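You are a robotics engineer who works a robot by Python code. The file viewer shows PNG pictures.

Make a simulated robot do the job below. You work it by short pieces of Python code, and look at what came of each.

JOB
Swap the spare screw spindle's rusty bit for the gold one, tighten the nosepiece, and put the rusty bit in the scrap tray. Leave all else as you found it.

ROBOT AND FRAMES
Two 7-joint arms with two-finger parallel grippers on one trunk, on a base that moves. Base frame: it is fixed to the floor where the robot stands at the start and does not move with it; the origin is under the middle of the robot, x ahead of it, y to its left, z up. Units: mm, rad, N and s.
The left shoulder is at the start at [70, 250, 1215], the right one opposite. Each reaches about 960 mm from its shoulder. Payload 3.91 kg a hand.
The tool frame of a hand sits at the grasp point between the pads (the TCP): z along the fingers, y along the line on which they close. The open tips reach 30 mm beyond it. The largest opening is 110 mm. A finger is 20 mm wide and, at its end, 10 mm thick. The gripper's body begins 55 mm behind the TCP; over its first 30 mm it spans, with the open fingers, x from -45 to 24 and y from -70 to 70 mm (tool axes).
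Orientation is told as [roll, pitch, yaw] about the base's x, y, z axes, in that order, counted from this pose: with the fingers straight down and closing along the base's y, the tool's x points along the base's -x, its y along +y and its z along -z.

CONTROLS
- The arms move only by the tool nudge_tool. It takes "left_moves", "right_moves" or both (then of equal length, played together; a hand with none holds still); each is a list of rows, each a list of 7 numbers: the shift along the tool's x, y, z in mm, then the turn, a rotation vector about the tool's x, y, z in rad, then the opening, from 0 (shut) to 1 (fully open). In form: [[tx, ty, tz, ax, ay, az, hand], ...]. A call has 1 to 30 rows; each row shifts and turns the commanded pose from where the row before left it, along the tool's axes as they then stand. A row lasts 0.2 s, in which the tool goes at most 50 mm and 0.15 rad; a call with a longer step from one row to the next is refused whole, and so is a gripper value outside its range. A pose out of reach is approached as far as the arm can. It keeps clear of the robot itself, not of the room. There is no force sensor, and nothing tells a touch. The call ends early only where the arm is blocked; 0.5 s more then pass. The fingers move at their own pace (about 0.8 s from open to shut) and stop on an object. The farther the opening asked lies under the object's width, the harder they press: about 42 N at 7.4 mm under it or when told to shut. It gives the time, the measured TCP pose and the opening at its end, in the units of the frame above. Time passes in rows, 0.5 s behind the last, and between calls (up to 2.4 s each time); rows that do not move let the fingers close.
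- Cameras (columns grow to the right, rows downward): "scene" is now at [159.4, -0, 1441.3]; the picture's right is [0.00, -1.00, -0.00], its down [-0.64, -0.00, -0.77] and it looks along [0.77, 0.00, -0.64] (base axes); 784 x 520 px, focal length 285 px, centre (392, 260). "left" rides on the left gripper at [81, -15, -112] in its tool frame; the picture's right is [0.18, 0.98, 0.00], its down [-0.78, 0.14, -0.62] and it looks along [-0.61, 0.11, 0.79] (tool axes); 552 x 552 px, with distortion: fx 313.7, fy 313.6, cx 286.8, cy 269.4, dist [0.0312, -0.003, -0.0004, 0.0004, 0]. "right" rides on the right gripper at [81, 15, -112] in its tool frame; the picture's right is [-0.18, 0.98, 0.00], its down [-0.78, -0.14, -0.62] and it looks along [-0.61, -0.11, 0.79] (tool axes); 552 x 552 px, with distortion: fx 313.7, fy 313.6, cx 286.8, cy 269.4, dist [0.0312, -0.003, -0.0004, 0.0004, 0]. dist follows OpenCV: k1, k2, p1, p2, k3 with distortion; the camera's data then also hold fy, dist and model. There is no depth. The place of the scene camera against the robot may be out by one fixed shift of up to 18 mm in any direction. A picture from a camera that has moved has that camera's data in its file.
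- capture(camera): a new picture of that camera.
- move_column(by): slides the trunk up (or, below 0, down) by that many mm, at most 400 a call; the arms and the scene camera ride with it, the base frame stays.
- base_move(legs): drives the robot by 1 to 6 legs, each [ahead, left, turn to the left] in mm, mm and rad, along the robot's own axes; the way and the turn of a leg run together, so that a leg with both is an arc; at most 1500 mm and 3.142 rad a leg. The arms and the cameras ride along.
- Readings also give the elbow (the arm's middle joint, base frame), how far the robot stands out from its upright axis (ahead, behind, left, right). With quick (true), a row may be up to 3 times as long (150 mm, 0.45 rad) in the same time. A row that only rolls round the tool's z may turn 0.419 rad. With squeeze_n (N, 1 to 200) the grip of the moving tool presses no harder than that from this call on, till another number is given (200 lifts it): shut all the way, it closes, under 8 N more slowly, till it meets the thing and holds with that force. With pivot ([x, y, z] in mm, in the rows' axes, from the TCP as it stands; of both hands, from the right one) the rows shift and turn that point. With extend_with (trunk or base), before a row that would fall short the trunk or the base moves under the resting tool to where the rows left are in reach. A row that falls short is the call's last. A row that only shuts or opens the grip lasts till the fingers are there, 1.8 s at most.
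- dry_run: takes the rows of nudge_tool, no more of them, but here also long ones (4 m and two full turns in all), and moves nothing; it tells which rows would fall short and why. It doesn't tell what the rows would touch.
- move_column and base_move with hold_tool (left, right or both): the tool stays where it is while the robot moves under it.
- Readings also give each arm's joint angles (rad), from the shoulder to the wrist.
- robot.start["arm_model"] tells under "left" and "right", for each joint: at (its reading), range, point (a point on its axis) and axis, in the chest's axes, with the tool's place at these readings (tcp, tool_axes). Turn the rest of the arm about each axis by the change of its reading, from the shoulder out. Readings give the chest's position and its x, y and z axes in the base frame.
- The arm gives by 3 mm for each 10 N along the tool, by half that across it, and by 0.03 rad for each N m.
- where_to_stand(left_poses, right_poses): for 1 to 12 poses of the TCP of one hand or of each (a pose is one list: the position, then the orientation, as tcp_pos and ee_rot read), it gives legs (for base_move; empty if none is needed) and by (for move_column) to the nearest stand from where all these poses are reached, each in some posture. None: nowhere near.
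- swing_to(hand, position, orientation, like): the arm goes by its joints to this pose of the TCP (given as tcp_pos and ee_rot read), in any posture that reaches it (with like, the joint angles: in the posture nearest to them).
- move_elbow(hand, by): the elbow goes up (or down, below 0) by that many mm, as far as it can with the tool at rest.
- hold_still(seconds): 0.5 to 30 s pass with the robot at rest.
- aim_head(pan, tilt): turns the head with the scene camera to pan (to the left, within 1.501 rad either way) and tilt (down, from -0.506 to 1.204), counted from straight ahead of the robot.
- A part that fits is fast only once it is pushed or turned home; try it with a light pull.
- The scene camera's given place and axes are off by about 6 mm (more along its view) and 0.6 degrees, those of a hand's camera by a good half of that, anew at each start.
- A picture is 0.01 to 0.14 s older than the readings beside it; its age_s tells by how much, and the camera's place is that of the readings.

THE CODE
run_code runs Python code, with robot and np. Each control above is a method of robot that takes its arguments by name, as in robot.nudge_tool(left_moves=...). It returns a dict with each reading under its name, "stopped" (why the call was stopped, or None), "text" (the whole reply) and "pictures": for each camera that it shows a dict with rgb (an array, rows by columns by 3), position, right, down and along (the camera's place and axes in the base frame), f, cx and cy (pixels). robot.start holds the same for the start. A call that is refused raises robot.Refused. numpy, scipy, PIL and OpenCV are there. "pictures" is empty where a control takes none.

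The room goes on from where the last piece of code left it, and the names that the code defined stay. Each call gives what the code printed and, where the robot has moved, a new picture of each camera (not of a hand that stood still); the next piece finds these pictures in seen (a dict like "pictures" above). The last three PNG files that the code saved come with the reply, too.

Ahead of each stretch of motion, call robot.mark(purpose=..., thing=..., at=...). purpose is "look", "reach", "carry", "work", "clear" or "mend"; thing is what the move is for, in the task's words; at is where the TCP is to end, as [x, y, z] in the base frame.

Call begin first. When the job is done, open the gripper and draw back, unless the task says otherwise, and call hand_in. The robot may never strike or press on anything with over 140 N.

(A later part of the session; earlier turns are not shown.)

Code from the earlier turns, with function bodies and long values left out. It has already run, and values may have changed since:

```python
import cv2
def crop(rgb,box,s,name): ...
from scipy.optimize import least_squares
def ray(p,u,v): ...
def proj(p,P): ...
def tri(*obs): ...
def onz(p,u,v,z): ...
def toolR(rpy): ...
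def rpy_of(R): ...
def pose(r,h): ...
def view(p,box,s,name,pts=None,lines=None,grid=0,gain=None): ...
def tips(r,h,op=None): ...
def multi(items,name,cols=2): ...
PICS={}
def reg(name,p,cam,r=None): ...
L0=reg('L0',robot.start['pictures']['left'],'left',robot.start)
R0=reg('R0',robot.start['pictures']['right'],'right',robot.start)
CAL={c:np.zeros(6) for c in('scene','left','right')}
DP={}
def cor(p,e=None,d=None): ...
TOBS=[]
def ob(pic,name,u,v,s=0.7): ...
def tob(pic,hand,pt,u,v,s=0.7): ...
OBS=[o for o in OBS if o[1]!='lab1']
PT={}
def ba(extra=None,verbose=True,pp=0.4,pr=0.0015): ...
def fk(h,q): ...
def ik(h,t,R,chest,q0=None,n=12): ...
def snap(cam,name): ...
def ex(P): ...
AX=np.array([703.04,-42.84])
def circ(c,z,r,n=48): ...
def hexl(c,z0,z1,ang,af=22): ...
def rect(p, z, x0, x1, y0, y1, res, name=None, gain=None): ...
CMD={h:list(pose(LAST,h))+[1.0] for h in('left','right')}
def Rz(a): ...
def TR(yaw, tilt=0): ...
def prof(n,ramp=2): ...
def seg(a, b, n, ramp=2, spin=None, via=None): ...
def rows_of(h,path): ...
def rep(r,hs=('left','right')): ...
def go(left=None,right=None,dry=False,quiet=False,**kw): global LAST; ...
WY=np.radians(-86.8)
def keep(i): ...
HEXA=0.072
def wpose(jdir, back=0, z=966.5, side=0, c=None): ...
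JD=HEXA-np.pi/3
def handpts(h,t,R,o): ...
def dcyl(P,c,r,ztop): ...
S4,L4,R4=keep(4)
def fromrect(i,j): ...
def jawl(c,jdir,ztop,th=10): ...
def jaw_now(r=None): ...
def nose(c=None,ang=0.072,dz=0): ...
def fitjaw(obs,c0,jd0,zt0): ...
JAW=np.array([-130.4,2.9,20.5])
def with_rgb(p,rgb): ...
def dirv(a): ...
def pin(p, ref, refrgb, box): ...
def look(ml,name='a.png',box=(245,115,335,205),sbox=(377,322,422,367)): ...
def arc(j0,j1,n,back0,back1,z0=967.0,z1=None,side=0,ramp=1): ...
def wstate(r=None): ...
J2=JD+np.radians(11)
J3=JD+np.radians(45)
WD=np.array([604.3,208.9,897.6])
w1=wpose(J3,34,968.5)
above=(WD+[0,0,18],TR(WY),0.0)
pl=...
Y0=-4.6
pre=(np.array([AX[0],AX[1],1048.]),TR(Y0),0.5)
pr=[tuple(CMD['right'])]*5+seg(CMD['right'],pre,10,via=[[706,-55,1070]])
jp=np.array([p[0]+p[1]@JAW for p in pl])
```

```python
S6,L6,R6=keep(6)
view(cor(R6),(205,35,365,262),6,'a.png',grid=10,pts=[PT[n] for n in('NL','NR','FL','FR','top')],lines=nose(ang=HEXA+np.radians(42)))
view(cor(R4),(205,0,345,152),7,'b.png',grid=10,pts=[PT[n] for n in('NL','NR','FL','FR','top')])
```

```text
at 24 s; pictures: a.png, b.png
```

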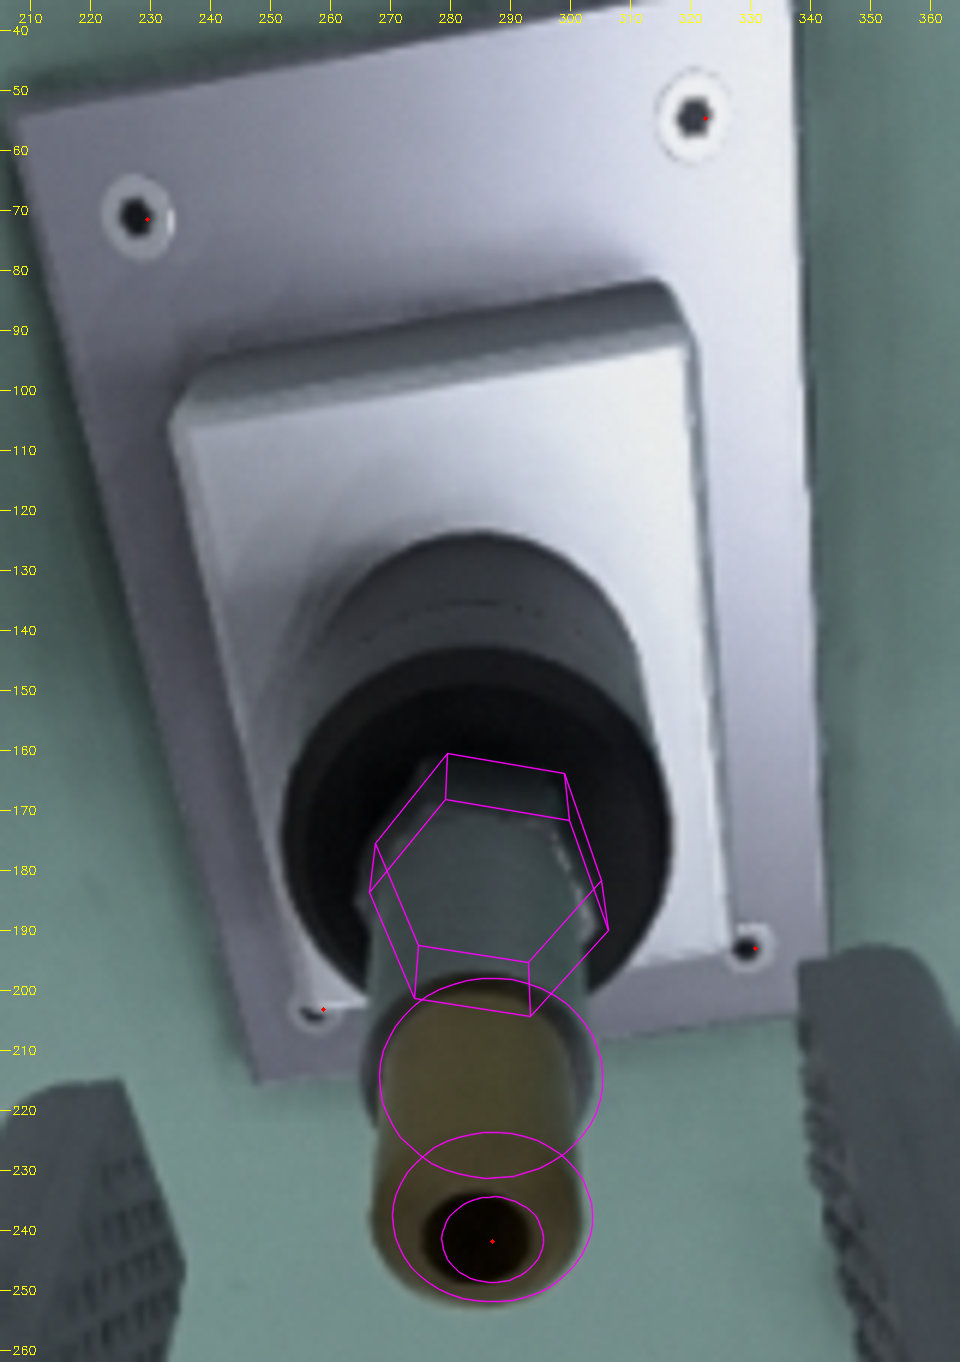

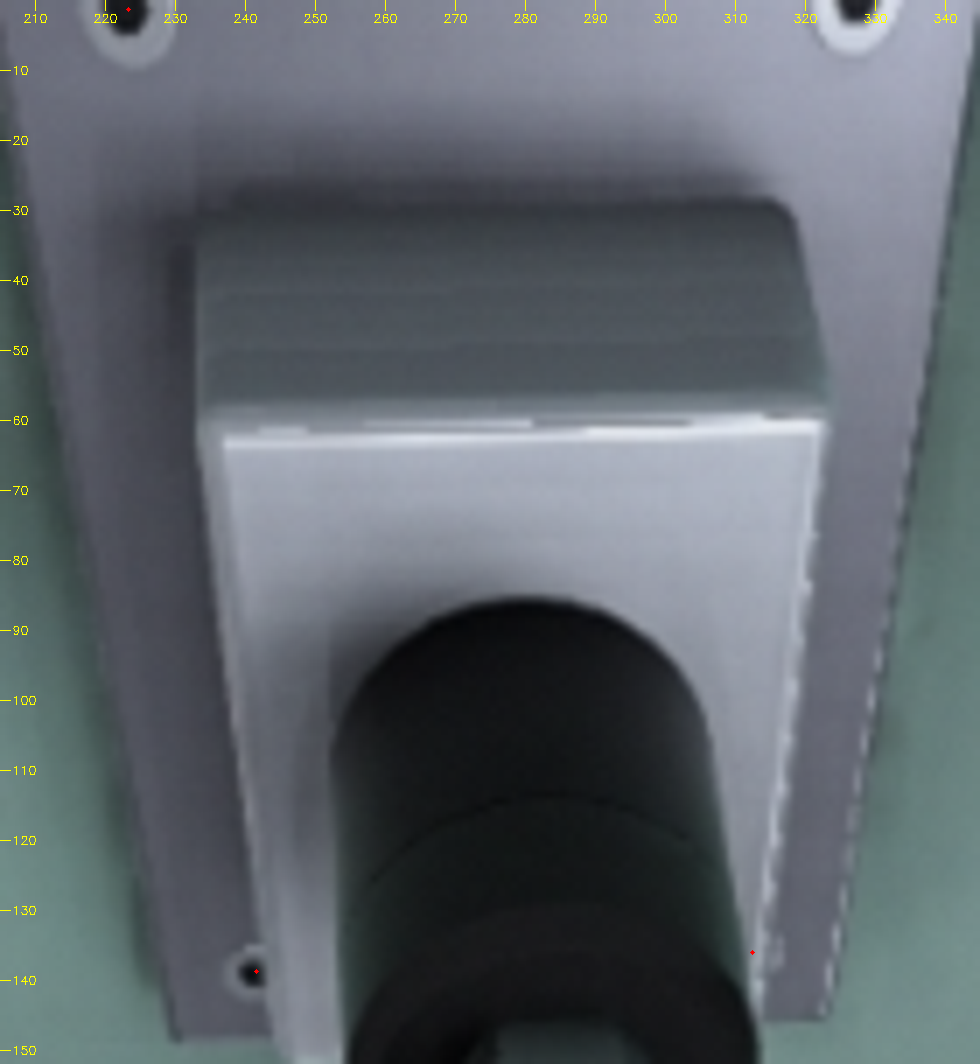

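```python
def orth(M): U,_,Vt=np.linalg.svd(M);return U@Vt
smp=[]
for n,p in PICS.items():
    if p['cam']!='scene':
        t,R=pose(p['r'],p['cam']);m=np.array([1,-1 if p['cam']=='left' else 1,1])
        smp.append(np.r_[(R.T@(p['position']-t))*m,(R.T@p['along'])*m])
smp=np.array(smp);print(len(smp),smp.mean(0)*[1,1,1,1e3,1e3,1e3],smp.std(0)*[1,1,1,1e3,1e3,1e3])
mp=np.array([80.7,14.6,-112.3]);al=smp.mean(0)[3:];al/=np.linalg.norm(al)
MNT={}
for h,sg in(('left',-1),('right',1)):
    a=al*[1,sg,1];rr=np.array([a[1],-a[0],0]);rr/=np.linalg.norm(rr);dn=np.cross(a,rr)
    MNT[h]=dict(L0 if h=='left' else R0);MNT[h].update(position=mp*[1,sg,1],along=a,right=rr,down=dn,name='tool'+h);print(h,rr,dn,a)
def toolcam(h,rgb=None,e=None):
    q=cor(MNT[h],e,np.zeros(6))
    if rgb is not None: q['rgb']=rgb
    return q
def campose(p,h):
    # TCP pose implied by a (corrected) hand-camera pose
    m=toolcam(h);Mm=np.stack([m['right'],m['down'],m['along']],1);Mp=np.stack([p['right'],p['down'],p['along']],1)
    R=Mp@Mm.T;return p['position']-R@m['position'],R
def blend(p):
    # average the camera's own pose with the one implied by the TCP reading
    if p['cam']=='scene' or p.get('bl'): return
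    m=MNT[p['cam']];t,R=pose(p['r'],p['cam']);p['position']=(p['position']+t+R@m['position'])/2
    M=orth(np.stack([p[k]+R@m[k] for k in('right','down','along')],1));p['right'],p['down'],p['along']=M.T;p['bl']=1
def ba(extra=None,verbose=True,pp=0.55,pr=0.0018,show=None):
    names=sorted({o[1] for o in OBS});cams=['scene','left','right'];pics=sorted({o[0] for o in OBS}|{o[0] for o in TOBS})
    for p in pics: blend(PICS[p])
    for n in names:
        if n not in PT:
            oo=[(cor(PICS[o[0]]),o[2],o[3]) for o in OBS if o[1]==n]
            PT[n]=tri(*oo)[0] if len(oo)>1 else onz(*oo[0],900)
    x0=np.concatenate([CAL[c] for c in cams]+[DP.get(p,np.zeros(6)) for p in pics]+[PT[n] for n in names]+[[0,0,0]])
    npc=18+6*len(pics)
    def unpack(x):
        return {c:x[6*i:6*i+6] for i,c in enumerate(cams)},{p:x[18+6*i:24+6*i] for i,p in enumerate(pics)},{n:x[npc+3*i:npc+3*i+3] for i,n in enumerate(names)},x[-3:]
    byp={p:[o for o in OBS if o[0]==p] for p in pics}
    def res(x,det=False):
        C,D,P,fg=unpack(x);cp={p:cor(PICS[p],C[PICS[p]['cam']],D[p]) for p in pics};out=[];dd=[]
        tc={h:toolcam(h,None,C[h]) for h in('left','right')}
        for pic,oo in byp.items():
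            if not oo: continue
            e=proj(cp[pic],[P[o[1]] for o in oo])-np.array([o[2:4] for o in oo]);out+=list((e/np.array([[o[4]] for o in oo])).ravel())
            if det: dd+=[(pic,o[1],k) for o,k in zip(oo,e)]
        for pic,h,pt,u,v,s in TOBS:
            pt=pt+np.array([np.sign(pt[0])*fg[0],np.sign(pt[1])*fg[1],fg[2]])
            if PICS[pic]['cam']==h: e=proj(tc[h],pt)[0]-(u,v)
            else: t,R=pose(PICS[pic]['r'],h);e=proj(cp[pic],t+R@pt)[0]-(u,v)
            out+=list(e/s);dd.append((pic,h,e))
        for c in cams: out+=list(C[c][:3]/(11 if c=='scene' else 2.5))+list(C[c][3:]/(0.007 if c=='scene' else 0.0045))
        for p in pics: out+=list(D[p][:3]/pp)+list(D[p][3:]/pr)
        out+=list(fg/0.5)
        if extra: out+=list(extra(P))
        return dd if det else np.array(out)
    s=least_squares(res,x0,x_scale='jac',max_nfev=8)
    C,D,P,fg=unpack(s.x);CAL.update(C);DP.update(D);PT.update(P)
    if verbose:
        print('cost',round(2*s.cost,1),'n',len(s.fun)-len(s.x),'fg',fg)
        for c in cams: print(c,C[c][:3],C[c][3:]*1000)
        for n in (show or names): print(n,P[n])
        print([(a,b,e.round(1).tolist()) for a,b,e in res(s.x,True) if np.abs(e).max()>1.0])
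OBS=[o for o in OBS if o[1] not in('lab2',)]
for a in [('R6','FR',227.8,71.1,.3),('R6','NR',320.6,54.5,.3),('R6','NL',329.3,192.9,.3),('R6','FL',257.5,203.3,.6),('R6','top',284.2,241.2,.3),('R4','FR',223.1,1.5,.6),('R4','NR',327,-0.3,.8),('R4','FL',241.1,138.8,.4),('R4','top',293.5,246.7,.3),
 ('R2','hFL',369.5,16.6),('R2','hNL',337.5,63.2),('R2','hFR',436.9,89.6),('R2','hNR',403.4,127),('R2','hole2',403.6,93.1,.4),('R2','gbase',371.2,60,.7),('R2','hNLb',332.8,59.9),
 ('L2','22',268.8,245.8,.7),('L2','blf',333,124,1.2),('L2','bln',251,110,1.2),('L2','brf',305,237,1.2),('L2','brn',240,229,1.2)]: ob(*a)
tob('R6','right',(10,-27.35,30),225.2,214.8);tob('R6','right',(-10,-27.35,30),236,246.8);tob('R6','right',(10,27.35,30),337.9,195.2)
ba(ex,show=['NL','NR','FL','FR','top','gbase','hole2','gtip','22','tNR'])
t,R=campose(cor(R6),'right');print('tcp from picture',t,rpy_of(R),'top in tool',R.T@(PT['top']-t))
```

```text
13 [  80.65   14.07 -112.59 -605.51 -110.17  788.18] [0.96 0.69 0.8  1.26 0.98 1.01]
left [0.18 0.98 0.  ] [-0.78  0.14 -0.62] [-0.61  0.11  0.79]
right [-0.18  0.98  0.  ] [-0.78 -0.14 -0.62] [-0.61 -0.11  0.79]
cost 32.7 n 173 fg [-0.24  0.81 -0.04]
scene [ 5.63  8.66 11.88] [-0.23  5.66  6.4 ]
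left [ 1.22  2.6  -1.08] [0.32 1.86 0.45]
right [1.52 0.83 1.97] [-2.05 -0.76  5.07]
NL [663.5   10.49 871.68]
NR [ 671.41 -101.05  871.7 ]
FL [735.33  15.77 871.7 ]
FR [743.15 -95.94 871.73]
top [ 703.3   -42.73 1035.75]
gbase [ 775.77 -215.81  893.23]
hole2 [ 778.67 -259.29  893.24]
gtip [ 776.48 -215.56  947.94]
22 [608.66 132.76 879.36]
tNR [ 534.45 -500.23  859.46]
[('S0', 'tNR', [1.2, -0.7])]
tcp from picture [ 703.49  -43.38 1049.11] [0.   0.   1.68] top in tool [-0.69  0.09 13.35]
at 24 s; pictures: none, as the robot has not moved
```

```python
AX=PT['top'][:2].copy()
CMD['right'][0]=np.array([703.55,-43.35,1049.1])
ZG=1006.
def rp(z,yaw,o,c=None): c=AX if c is None else c;return (np.array([c[0],c[1],z],float),TR(yaw),o)
l1=(WD,TR(WY),0.36);l2=(WD+[0,0,25],TR(WY),0.36);lw=(np.array([635,185,1040.]),TR(WY+0.25),0.36)
pl=[l1]+seg(l1,lw,8,via=[WD+[0,0,70],WD+[0,0,120]])
g1=rp(ZG,Y0,0.3)
pr=seg(CMD['right'],g1,6)+[rp(ZG,Y0,0.0)]*3
robot.mark(purpose='reach',thing='nosepiece',at=[float(v) for v in g1[0]])
r=go(pl,pr)
```

```text
t 26.0 chest [221.8, -22.3, 1217.5]
left tcp [ 634.2  185.3 1037.8] rot [0.0, 0.0, -1.263] open 39.8 | err [-0.8  0.3 -2.2] [0.  0.  1.9] q [1.44, 0.941, -1.386, 2.316, 1.566, -1.682, 0.098]
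right tcp [ 702.7  -41.6 1006.6] rot [0.0, -0.003, 1.678] open 20.1 | err [-0.6   1.13  0.6 ] [ 3.   0.3 -5.2] q [1.728, 0.387, -1.798, 1.934, -1.494, 1.361, 2.991]
at 26 s; pictures: scene, right, left
```

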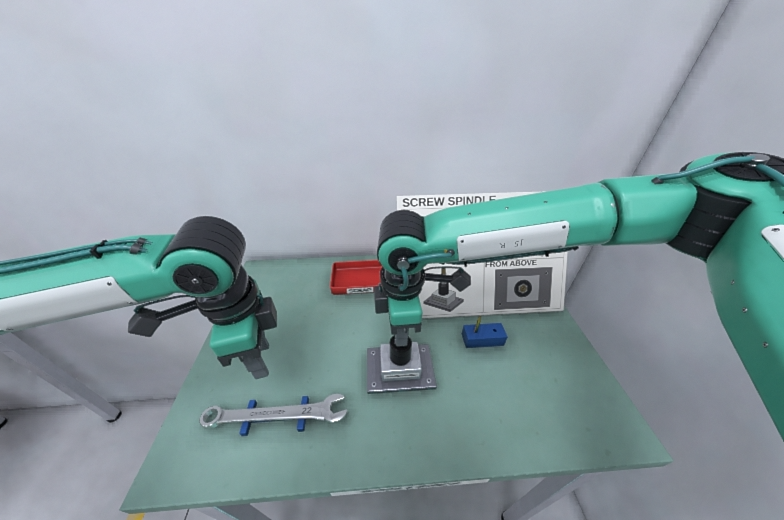

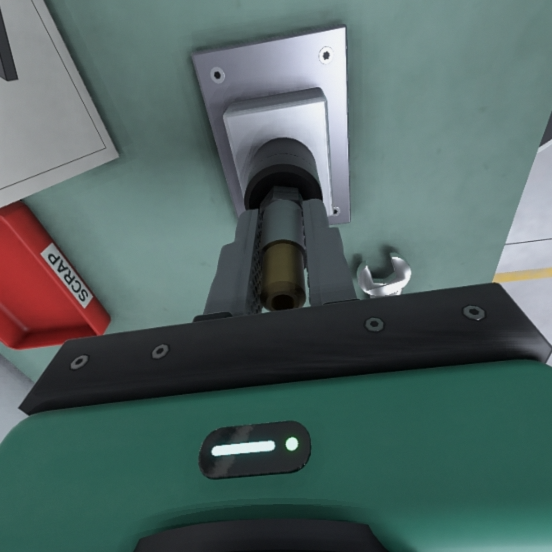

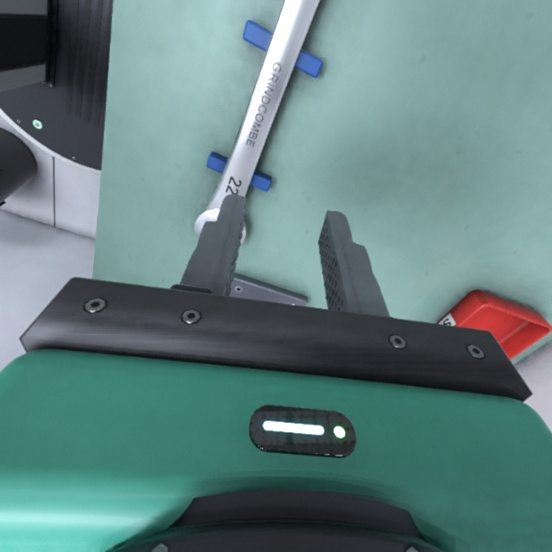

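```python
S7,L7,R7=keep(7)
def roll(y0,y1,z,o,c=None):
    n=int(np.ceil(abs(y1-y0)/0.415))+1
    return [rp(z,y0+(y1-y0)*s,o,c) for s in prof(n,1)]
Y1=Y0+5.8
robot.mark(purpose='work',thing='nosepiece',at=[float(AX[0]),float(AX[1]),ZG+2])
r=go(right=[rp(ZG+2,Y0,0)]+roll(Y0,Y1,ZG+2,0))
R8=snap('right','R8')
multi([(R7,(235,130,335,320),6,dict(gain=0.55,grid=10)),(R8,(235,130,335,320),6,dict(gain=0.55,grid=10))],'a.png')
```

```text
t 29.7 chest [223.6, -22.4, 1216.7]
right tcp [ 703.2  -42.1 1007.3] rot [0.0, -0.004, 1.2] open 20.1 | err [-0.1   0.63 -0.7 ] [ 3.7 -1.4 -0. ] q [1.642, 0.405, -1.696, 1.939, -1.552, 1.452, -2.806]
at 30 s; pictures: scene, right, a.png
```

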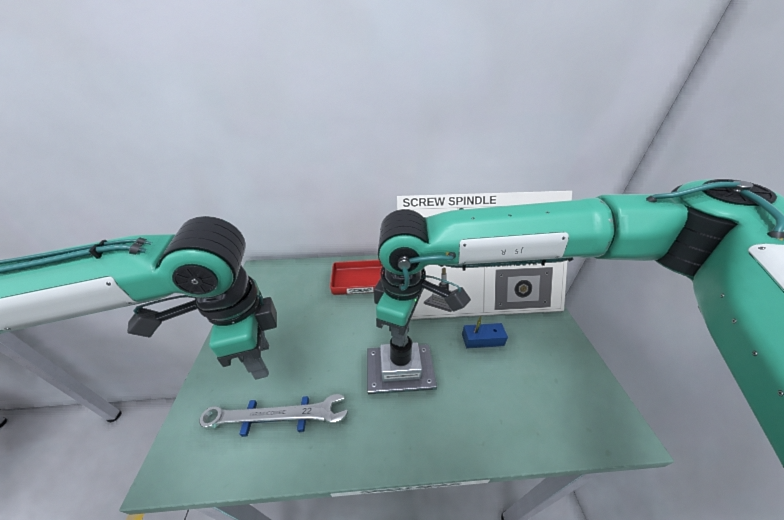

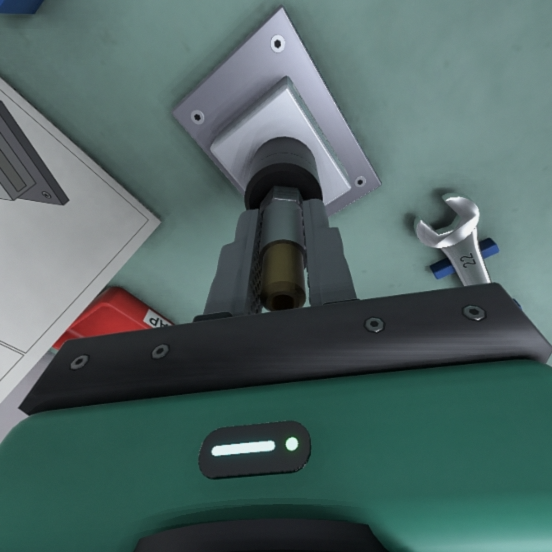

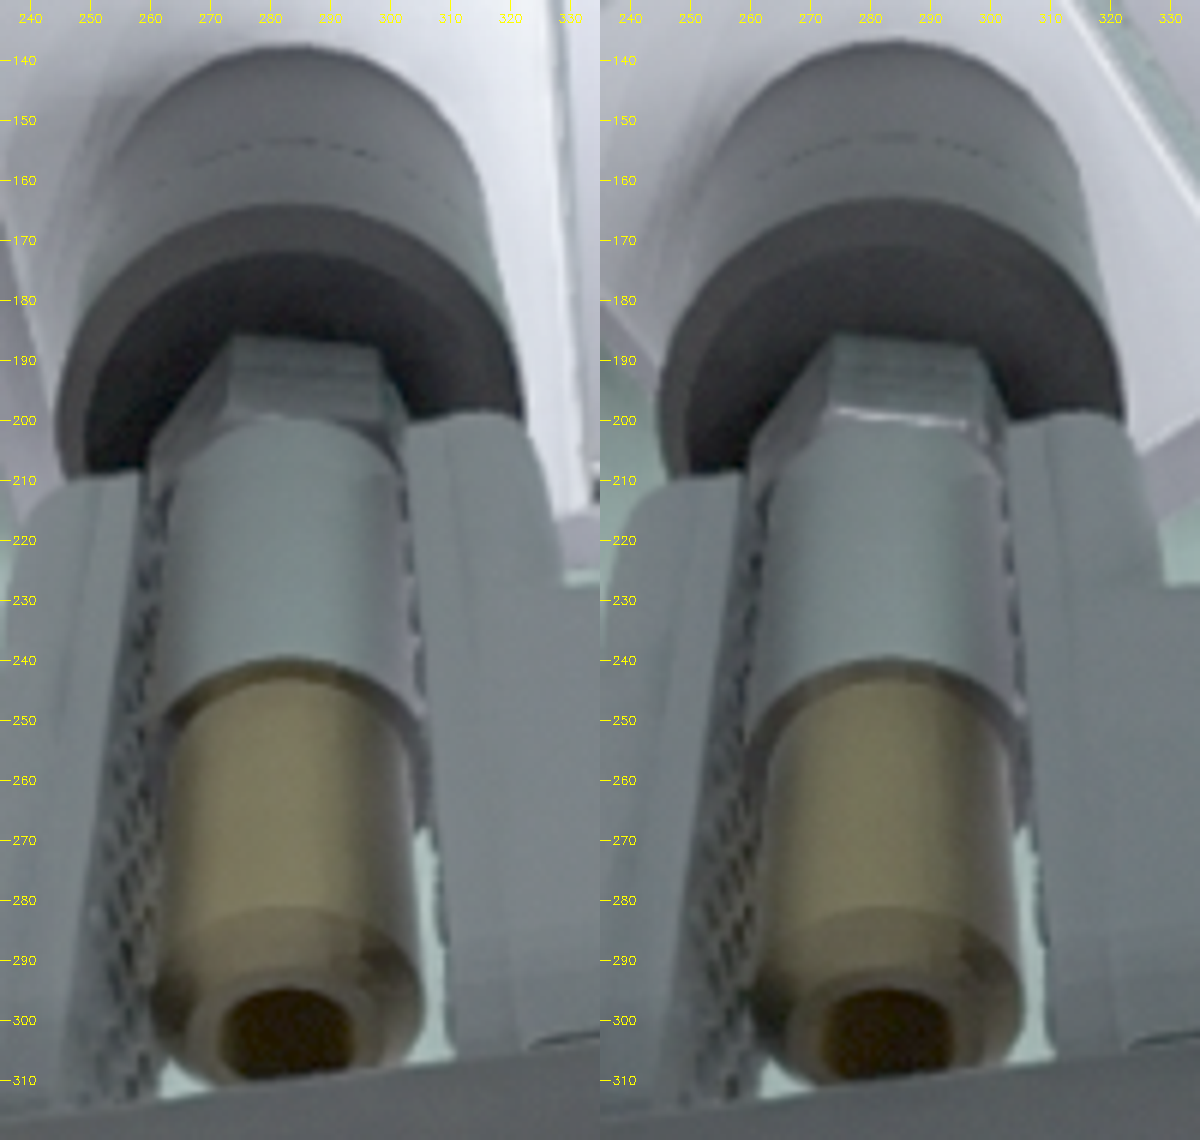

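```python
Y0=-4.55;Y1=Y0+5.8;YA=1.2
go(right=[rp(ZG+2,YA,0.27)]+roll(YA,Y0,ZG+2,0.27)+[rp(ZG+2,Y0,0)])
Ra=snap('right','R9a')
go(right=[rp(ZG+6,Y0,0)]+roll(Y0,Y1,ZG+6,0))
R9=snap('right','R9')
multi([(Ra,(235,130,335,320),6,dict(gain=0.55,grid=10)),(R9,(235,130,335,320),6,dict(gain=0.55,grid=10))],'a.png')
```

```text
t 33.8 chest [222.9, -23.3, 1213.3]
right tcp [ 702.7  -42.7 1006.1] rot [0.002, -0.001, 1.73] open 20.1 | err [-0.6   0.03 -1.9 ] [ 0.7  2.1 -3.2] q [1.73, 0.391, -1.787, 1.937, -1.489, 1.374, 2.943]
t 37.4 chest [223.5, -22.8, 1213.5]
right tcp [ 704.   -41.5 1006.9] rot [0.001, -0.001, 1.252] open 20.1 | err [ 0.7   1.23 -5.1 ] [1.3 0.6 2. ] q [1.639, 0.403, -1.684, 1.937, -1.546, 1.466, -2.855]
at 37 s; pictures: scene, a.png
```

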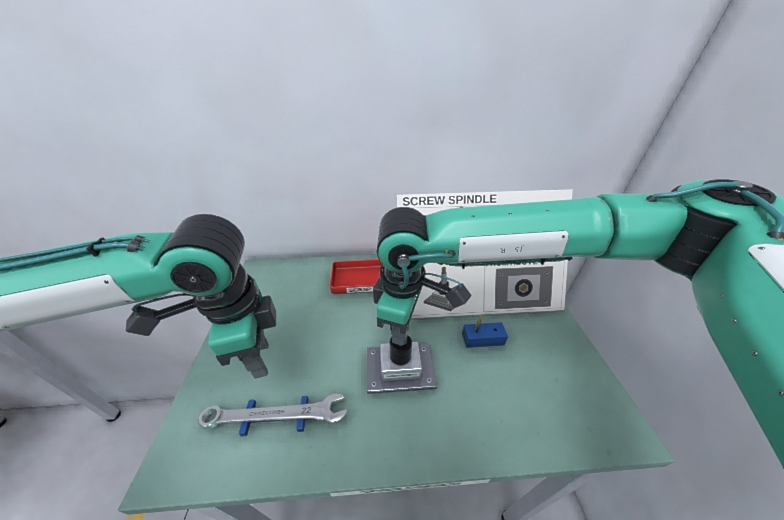

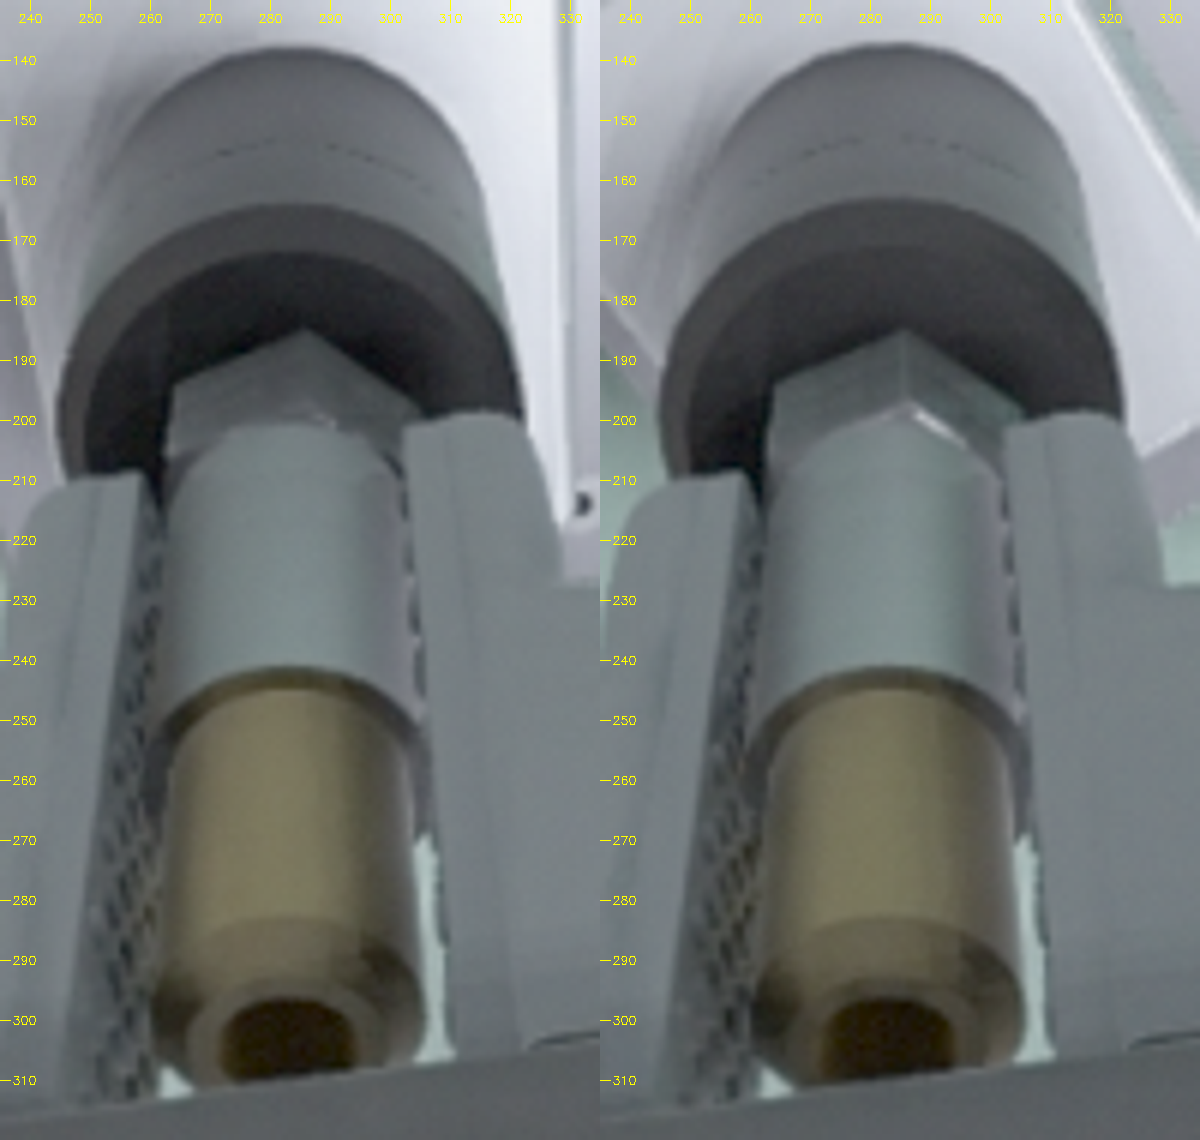

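```python
go(right=[rp(ZG+5,Y1,0.27)]+roll(Y1,Y0,ZG+5,0.27)+[rp(ZG+5,Y0,0)])
Ra=snap('right','R10a')
go(right=[rp(ZG+9,Y0,0)]+roll(Y0,Y1,ZG+9,0))
R10=snap('right','R10')
multi([(Ra,(235,130,335,320),6,dict(gain=0.55,grid=10)),(R10,(235,130,335,320),6,dict(gain=0.55,grid=10))],'a.png')
```

```text
t 41.4 chest [224.0, -22.9, 1216.2]
right tcp [ 704.3  -41.4 1009.5] rot [-0.001, -0.001, 1.729] open 20.1 | err [ 1.    1.33 -1.5 ] [ 1.1 -0.8 -4.2] q [1.719, 0.394, -1.777, 1.939, -1.499, 1.382, 2.944]
t 45.0 chest [224.6, -22.4, 1216.6]
right tcp [ 703.7  -42.2 1011.7] rot [-0.002, 0.0, 1.252] open 20.1 | err [ 0.4   0.53 -3.3 ] [-0.6 -1.9  2. ] q [1.634, 0.408, -1.676, 1.943, -1.552, 1.473, -2.855]
at 45 s; pictures: scene, right, a.png
```

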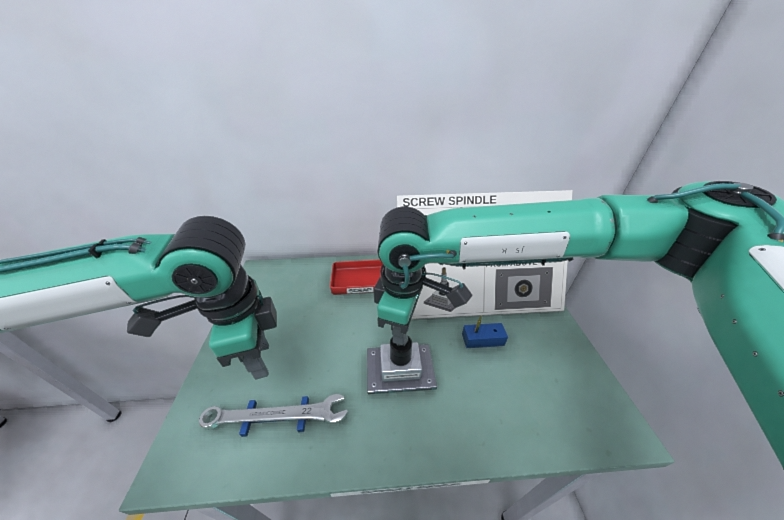

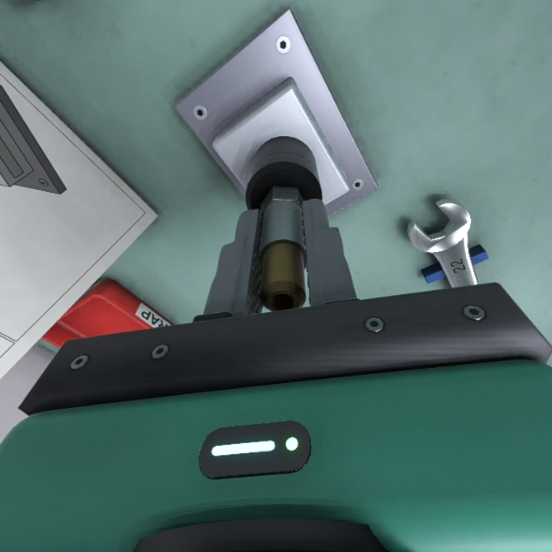

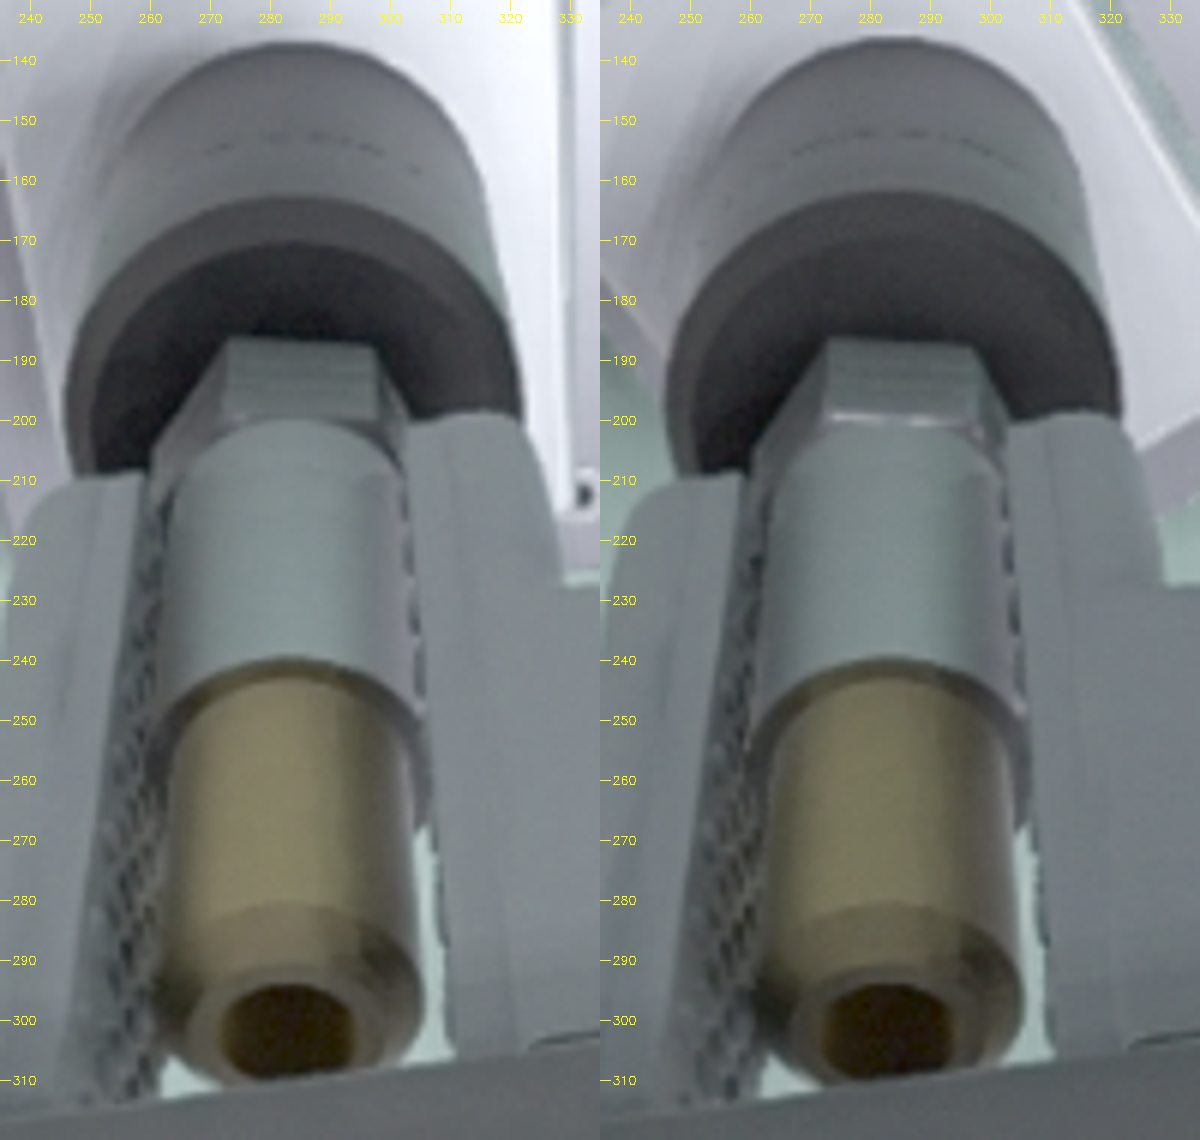

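```python
from scipy.ndimage import map_coordinates,gaussian_filter1d
def edge(rgb,u,v0,v1,w=3,sign=0):
    gimg=rgb.astype(float).mean(2);pr_=gimg[v0:v1,u-w:u+w+1].mean(1);d=np.gradient(gaussian_filter1d(pr_,0.8))
    d=np.abs(d) if sign==0 else d*sign;i=np.argmax(d[1:-1])+1
    return v0+i+0.5*(d[i-1]-d[i+1])/(d[i-1]-2*d[i]+d[i+1])+0.5
tc=toolcam('right')
print([proj(tc,[[21,0,z]])[0] for z in(50,51,98,99)],[proj(tc,[[10,0,z]])[0] for z in(-4,-3)])
for n in('R7','R8','R9a','R9','R10a','R10'):
    p=PICS[n]['rgb'];print(n,round(edge(p,284,132,143,sign=-1),2),round(edge(p,284,158,167,sign=-1),2),round(edge(p,283,236,243,sign=-1),2),PICS[n]['position'][2]-112.3,PICS[n]['r']['right_tcp_pos'][2])
```

```text
[array([276.54, 168.07]), array([276.59, 167.36]), array([278.27, 140.52]), array([278.3 , 140.06])] [array([278.98, 242.77]), array([279.02, 241.42])]
R7 137.4 163.94 239.59 1006.0 1006.6
R8 136.63 162.88 239.6 1006.2 1007.3
R9a 137.61 163.95 241.04 1005.6000000000001 1006.1
R9 137.16 163.03 241.07 1008.2 1006.9
R10a 136.82 162.54 239.55 1010.1000000000001 1009.5
R10 136.23 161.68 239.54 1011.8 1011.7
at 45 s; pictures: none, as the robot has not moved
```

```python
def meas(p): p=p['rgb'];return round(edge(p,284,130,143,sign=-1),2),round(edge(p,284,154,167,sign=-1),2),round(edge(p,283,236,243,sign=-1),2)
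go(right=[rp(ZG+6,Y1,0.27)]+roll(Y1,Y0,ZG+6,0.27)+[rp(ZG+6,Y0,0)])
Ra=snap('right','R11a')
go(right=[rp(ZG+11,Y0,0)]+roll(Y0,Y1,ZG+11,0))
R11=snap('right','R11');print(meas(Ra),meas(R11))
multi([(Ra,(235,130,335,320),6,dict(gain=0.55,grid=10)),(R11,(235,130,335,320),6,dict(gain=0.55,grid=10))],'a.png')
```

```text
t 49.1 chest [222.8, -21.4, 1217.1]
right tcp [ 703.7  -42.3 1009.8] rot [-0.002, 0.0, 1.732] open 20.1 | err [ 0.4   0.43 -2.2 ] [ 0.3 -2.  -1.2] q [1.696, 0.398, -1.752, 1.939, -1.515, 1.403, 2.944]
t 52.7 chest [222.6, -21.8, 1212.1]
right tcp [ 703.6  -41.1 1015.6] rot [0.001, 0.001, 1.252] open 20.1 | err [ 0.3   1.63 -1.4 ] [-0.6  1.3  2. ] q [1.646, 0.405, -1.662, 1.939, -1.529, 1.491, -2.859]
(np.float64(136.74), np.float64(162.38), np.float64(240.67)) (np.float64(134.79), np.float64(159.15), np.float64(240.51))
at 53 s; pictures: scene, right, a.png
```

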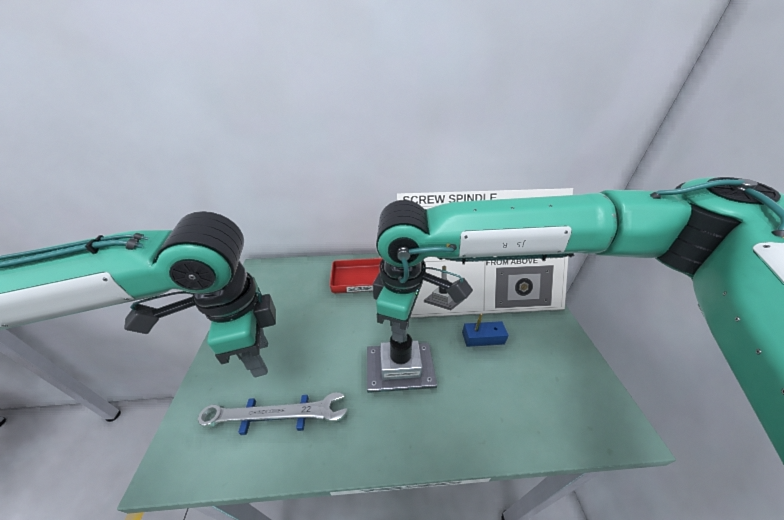

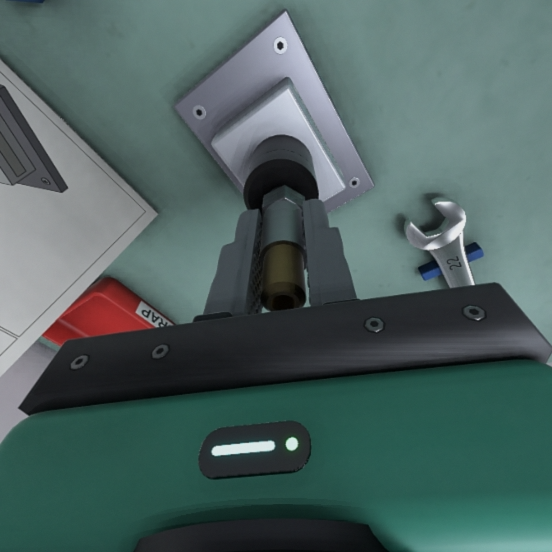

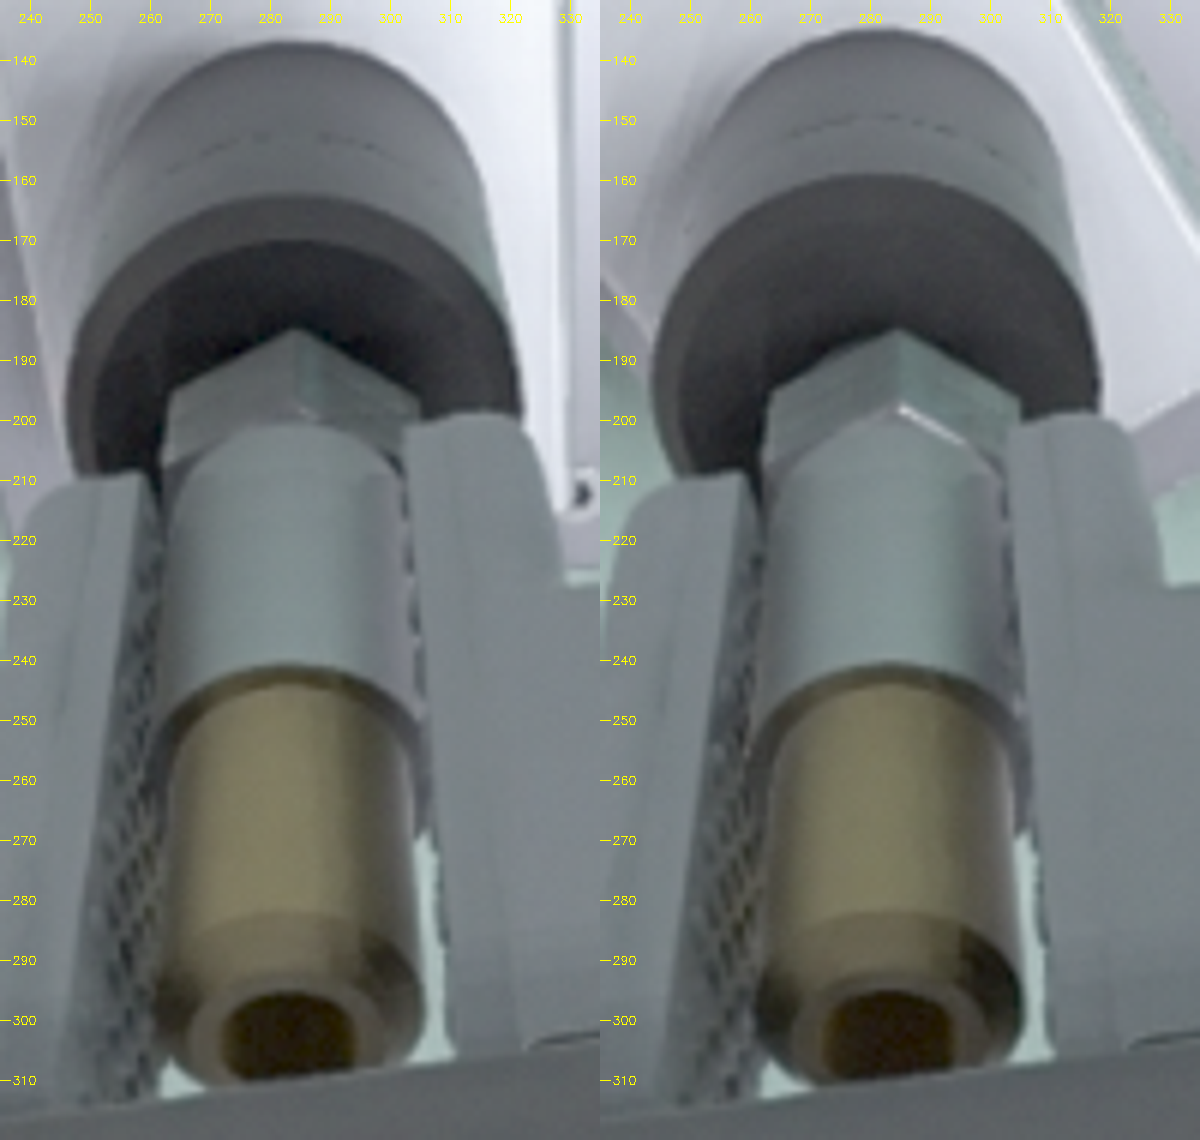

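```python
robot.mark(purpose='carry',thing='nosepiece',at=[float(AX[0]),float(AX[1]),1108])
CMD['right'][0]=CMD['right'][0]+[-0.7,0.9,-1.5]
r=go(right=seg(CMD['right'],rp(1108,Y1,0),8))
R12=snap('right','R12');S12=snap('scene','S12')
multi([(R12,(245,90,335,260),6,dict(gain=0.6,grid=10)),(S12,(380,290,425,370),13,dict(gain=0.7,grid=10))],'a.png')
```

```text
t 54.7 chest [222.9, -23.4, 1214.6]
right tcp [ 703.8  -42.4 1108.8] rot [0.0, 0.003, 1.248] open 20.1 | err [0.5  0.33 0.8 ] [-2.8  0.9 -2. ] q [1.763, 0.41, -1.553, 1.913, -1.374, 1.6, -2.876]
at 55 s; pictures: scene, right, a.png
```

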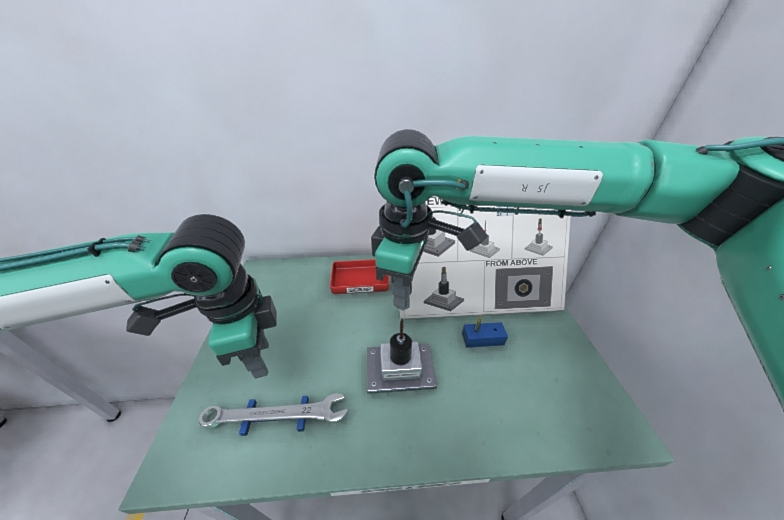

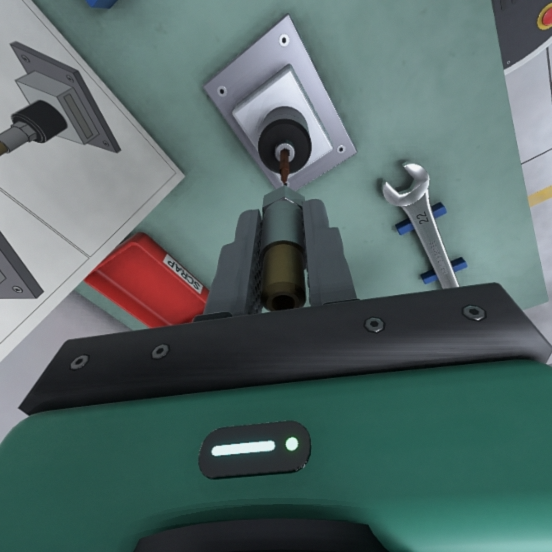

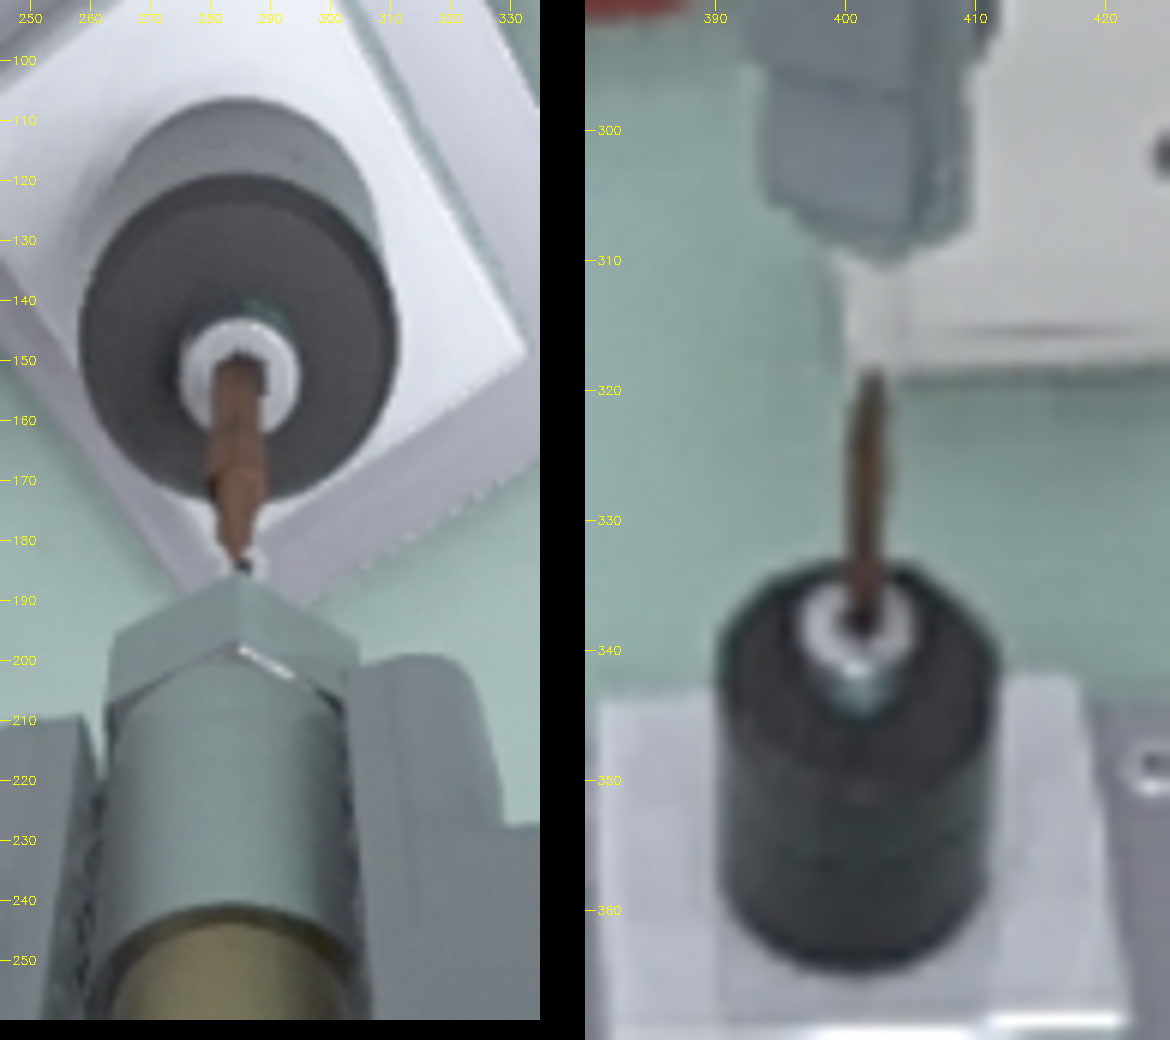

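```python
def darkspot(p,uv,rad):
    gimg=p['rgb'].astype(float).mean(2);u,v=uv
    # coarse: best centre-surround response nearby
    resp=cv2.GaussianBlur(gimg,(0,0),rad*0.6)-cv2.GaussianBlur(gimg,(0,0),rad*1.5)
    x0,y0=int(u)-4,int(v)-4
    if x0<4 or y0<4 or x0>gimg.shape[1]-14 or y0>gimg.shape[0]-14: return None
    w=resp[y0:y0+9,x0:x0+9];j,i=np.unravel_index(np.argmin(w),w.shape);i+=x0;j+=y0
    du=0.5*(resp[j,i-1]-resp[j,i+1])/(resp[j,i-1]-2*resp[j,i]+resp[j,i+1]);dv=0.5*(resp[j-1,i]-resp[j+1,i])/(resp[j-1,i]-2*resp[j,i]+resp[j+1,i])
    return i+du+0.5,j+dv+0.5,resp[j,i]
def screws(p,names=('NL','NR','FL','FR'),add=True,s=0.35):
    pc=cor(p);out=[]
    for n in names:
        uv=proj(pc,PT[n])[0];rad=max(0.9,2.2*pc['f']/((PT[n]-pc['position'])@pc['along']))
        q=darkspot(p,uv,rad)
        if q is not None:
            print(p['name'],n,'pred',uv,'found',np.array(q))
            if add and q[2]<-8: ob(p['name'],n,q[0],q[1],s)
screws(R12,('NL','NR','FR'));screws(S12,s=0.5);screws(R11,('NL','NR','FR'));screws(R8,('NL','NR','FR'))
ob('R12','stub',285.0,152.8,.4);ob('S12','stub',401,338.4,.5);ob('R12','rtip',284.3,185,1.0);ob('S12','rtip',402.2,318.4,.7)
ex0=ex
def ex(P): return ex0(P)+list((P['stub']-P['top'])[:2]/0.2)+list((P['rtip']-P['top'])[:2]/0.4)
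ba(ex,show=['top','stub','rtip'])
AX=(PT['top'][:2]+PT['stub'][:2])/2
for n in('R8','R11','R12'):
    t,R=campose(cor(PICS[n]),'right');print(n,'tcp from picture',t,rpy_of(R)*[1000,1000,1],t[:2]-AX)
view(cor(R12),(268,135,302,192),20,'a.png',grid=5,gain=0.6)
```

```text
R12 NL pred [340.91 149.83] found [341.17 149.5  -55.67]
R12 NR pred [284.1   40.95] found [284.08  40.36 -80.64]
R12 FR pred [222.04  91.83] found [221.98  91.43 -51.8 ]
S12 NL pred [373.9  383.75] found [373.97 383.62 -17.73]
S12 NR pred [429.13 380.07] found [429.43 380.05 -20.21]
S12 FL pred [373.18 352.02] found [373.26 351.78 -13.62]
S12 FR pred [423.65 348.98] found [423.78 348.58 -19.48]
R11 NL pred [354.27 183.55] found [354.34 182.99 -47.39]
R11 NR pred [281.89  45.82] found [280.32  45.72 -86.66]
R11 FR pred [200.13 111.6 ] found [199.23 112.58 -51.16]
R8 NL pred [360.11 183.48] found [360.13 182.2  -43.38]
R8 NR pred [278.26  45.93] found [277.65  43.92 -78.33]
R8 FR pred [198.03 118.73] found [197.47 117.36 -48.49]
cost 46.3 n 205 fg [-0.23  0.83 -0.05]
scene [ 5.29  8.66 11.82] [-0.09  5.95  6.04]
left [ 1.26  2.58 -1.15] [0.09 1.68 0.35]
right [1.51 0.75 1.88] [-2.61 -0.73  5.49]
top [ 703.38  -42.7  1035.76]
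stub [703.33 -42.67 967.66]
rtip [ 703.42  -42.65 1028.79]
[('S0', 'tNR', [1.1, -0.8])]
R8 tcp from picture [ 703.67  -41.78 1006.91] [-0.47 -4.55  1.2 ] [0.31 0.91]
R11 tcp from picture [ 702.28  -41.55 1015.4 ] [2.85 2.16 1.25] [-1.08  1.14]
R12 tcp from picture [ 703.3   -43.16 1108.48] [0.67 2.5  1.25] [-0.06 -0.47]
at 55 s; pictures: a.png
```

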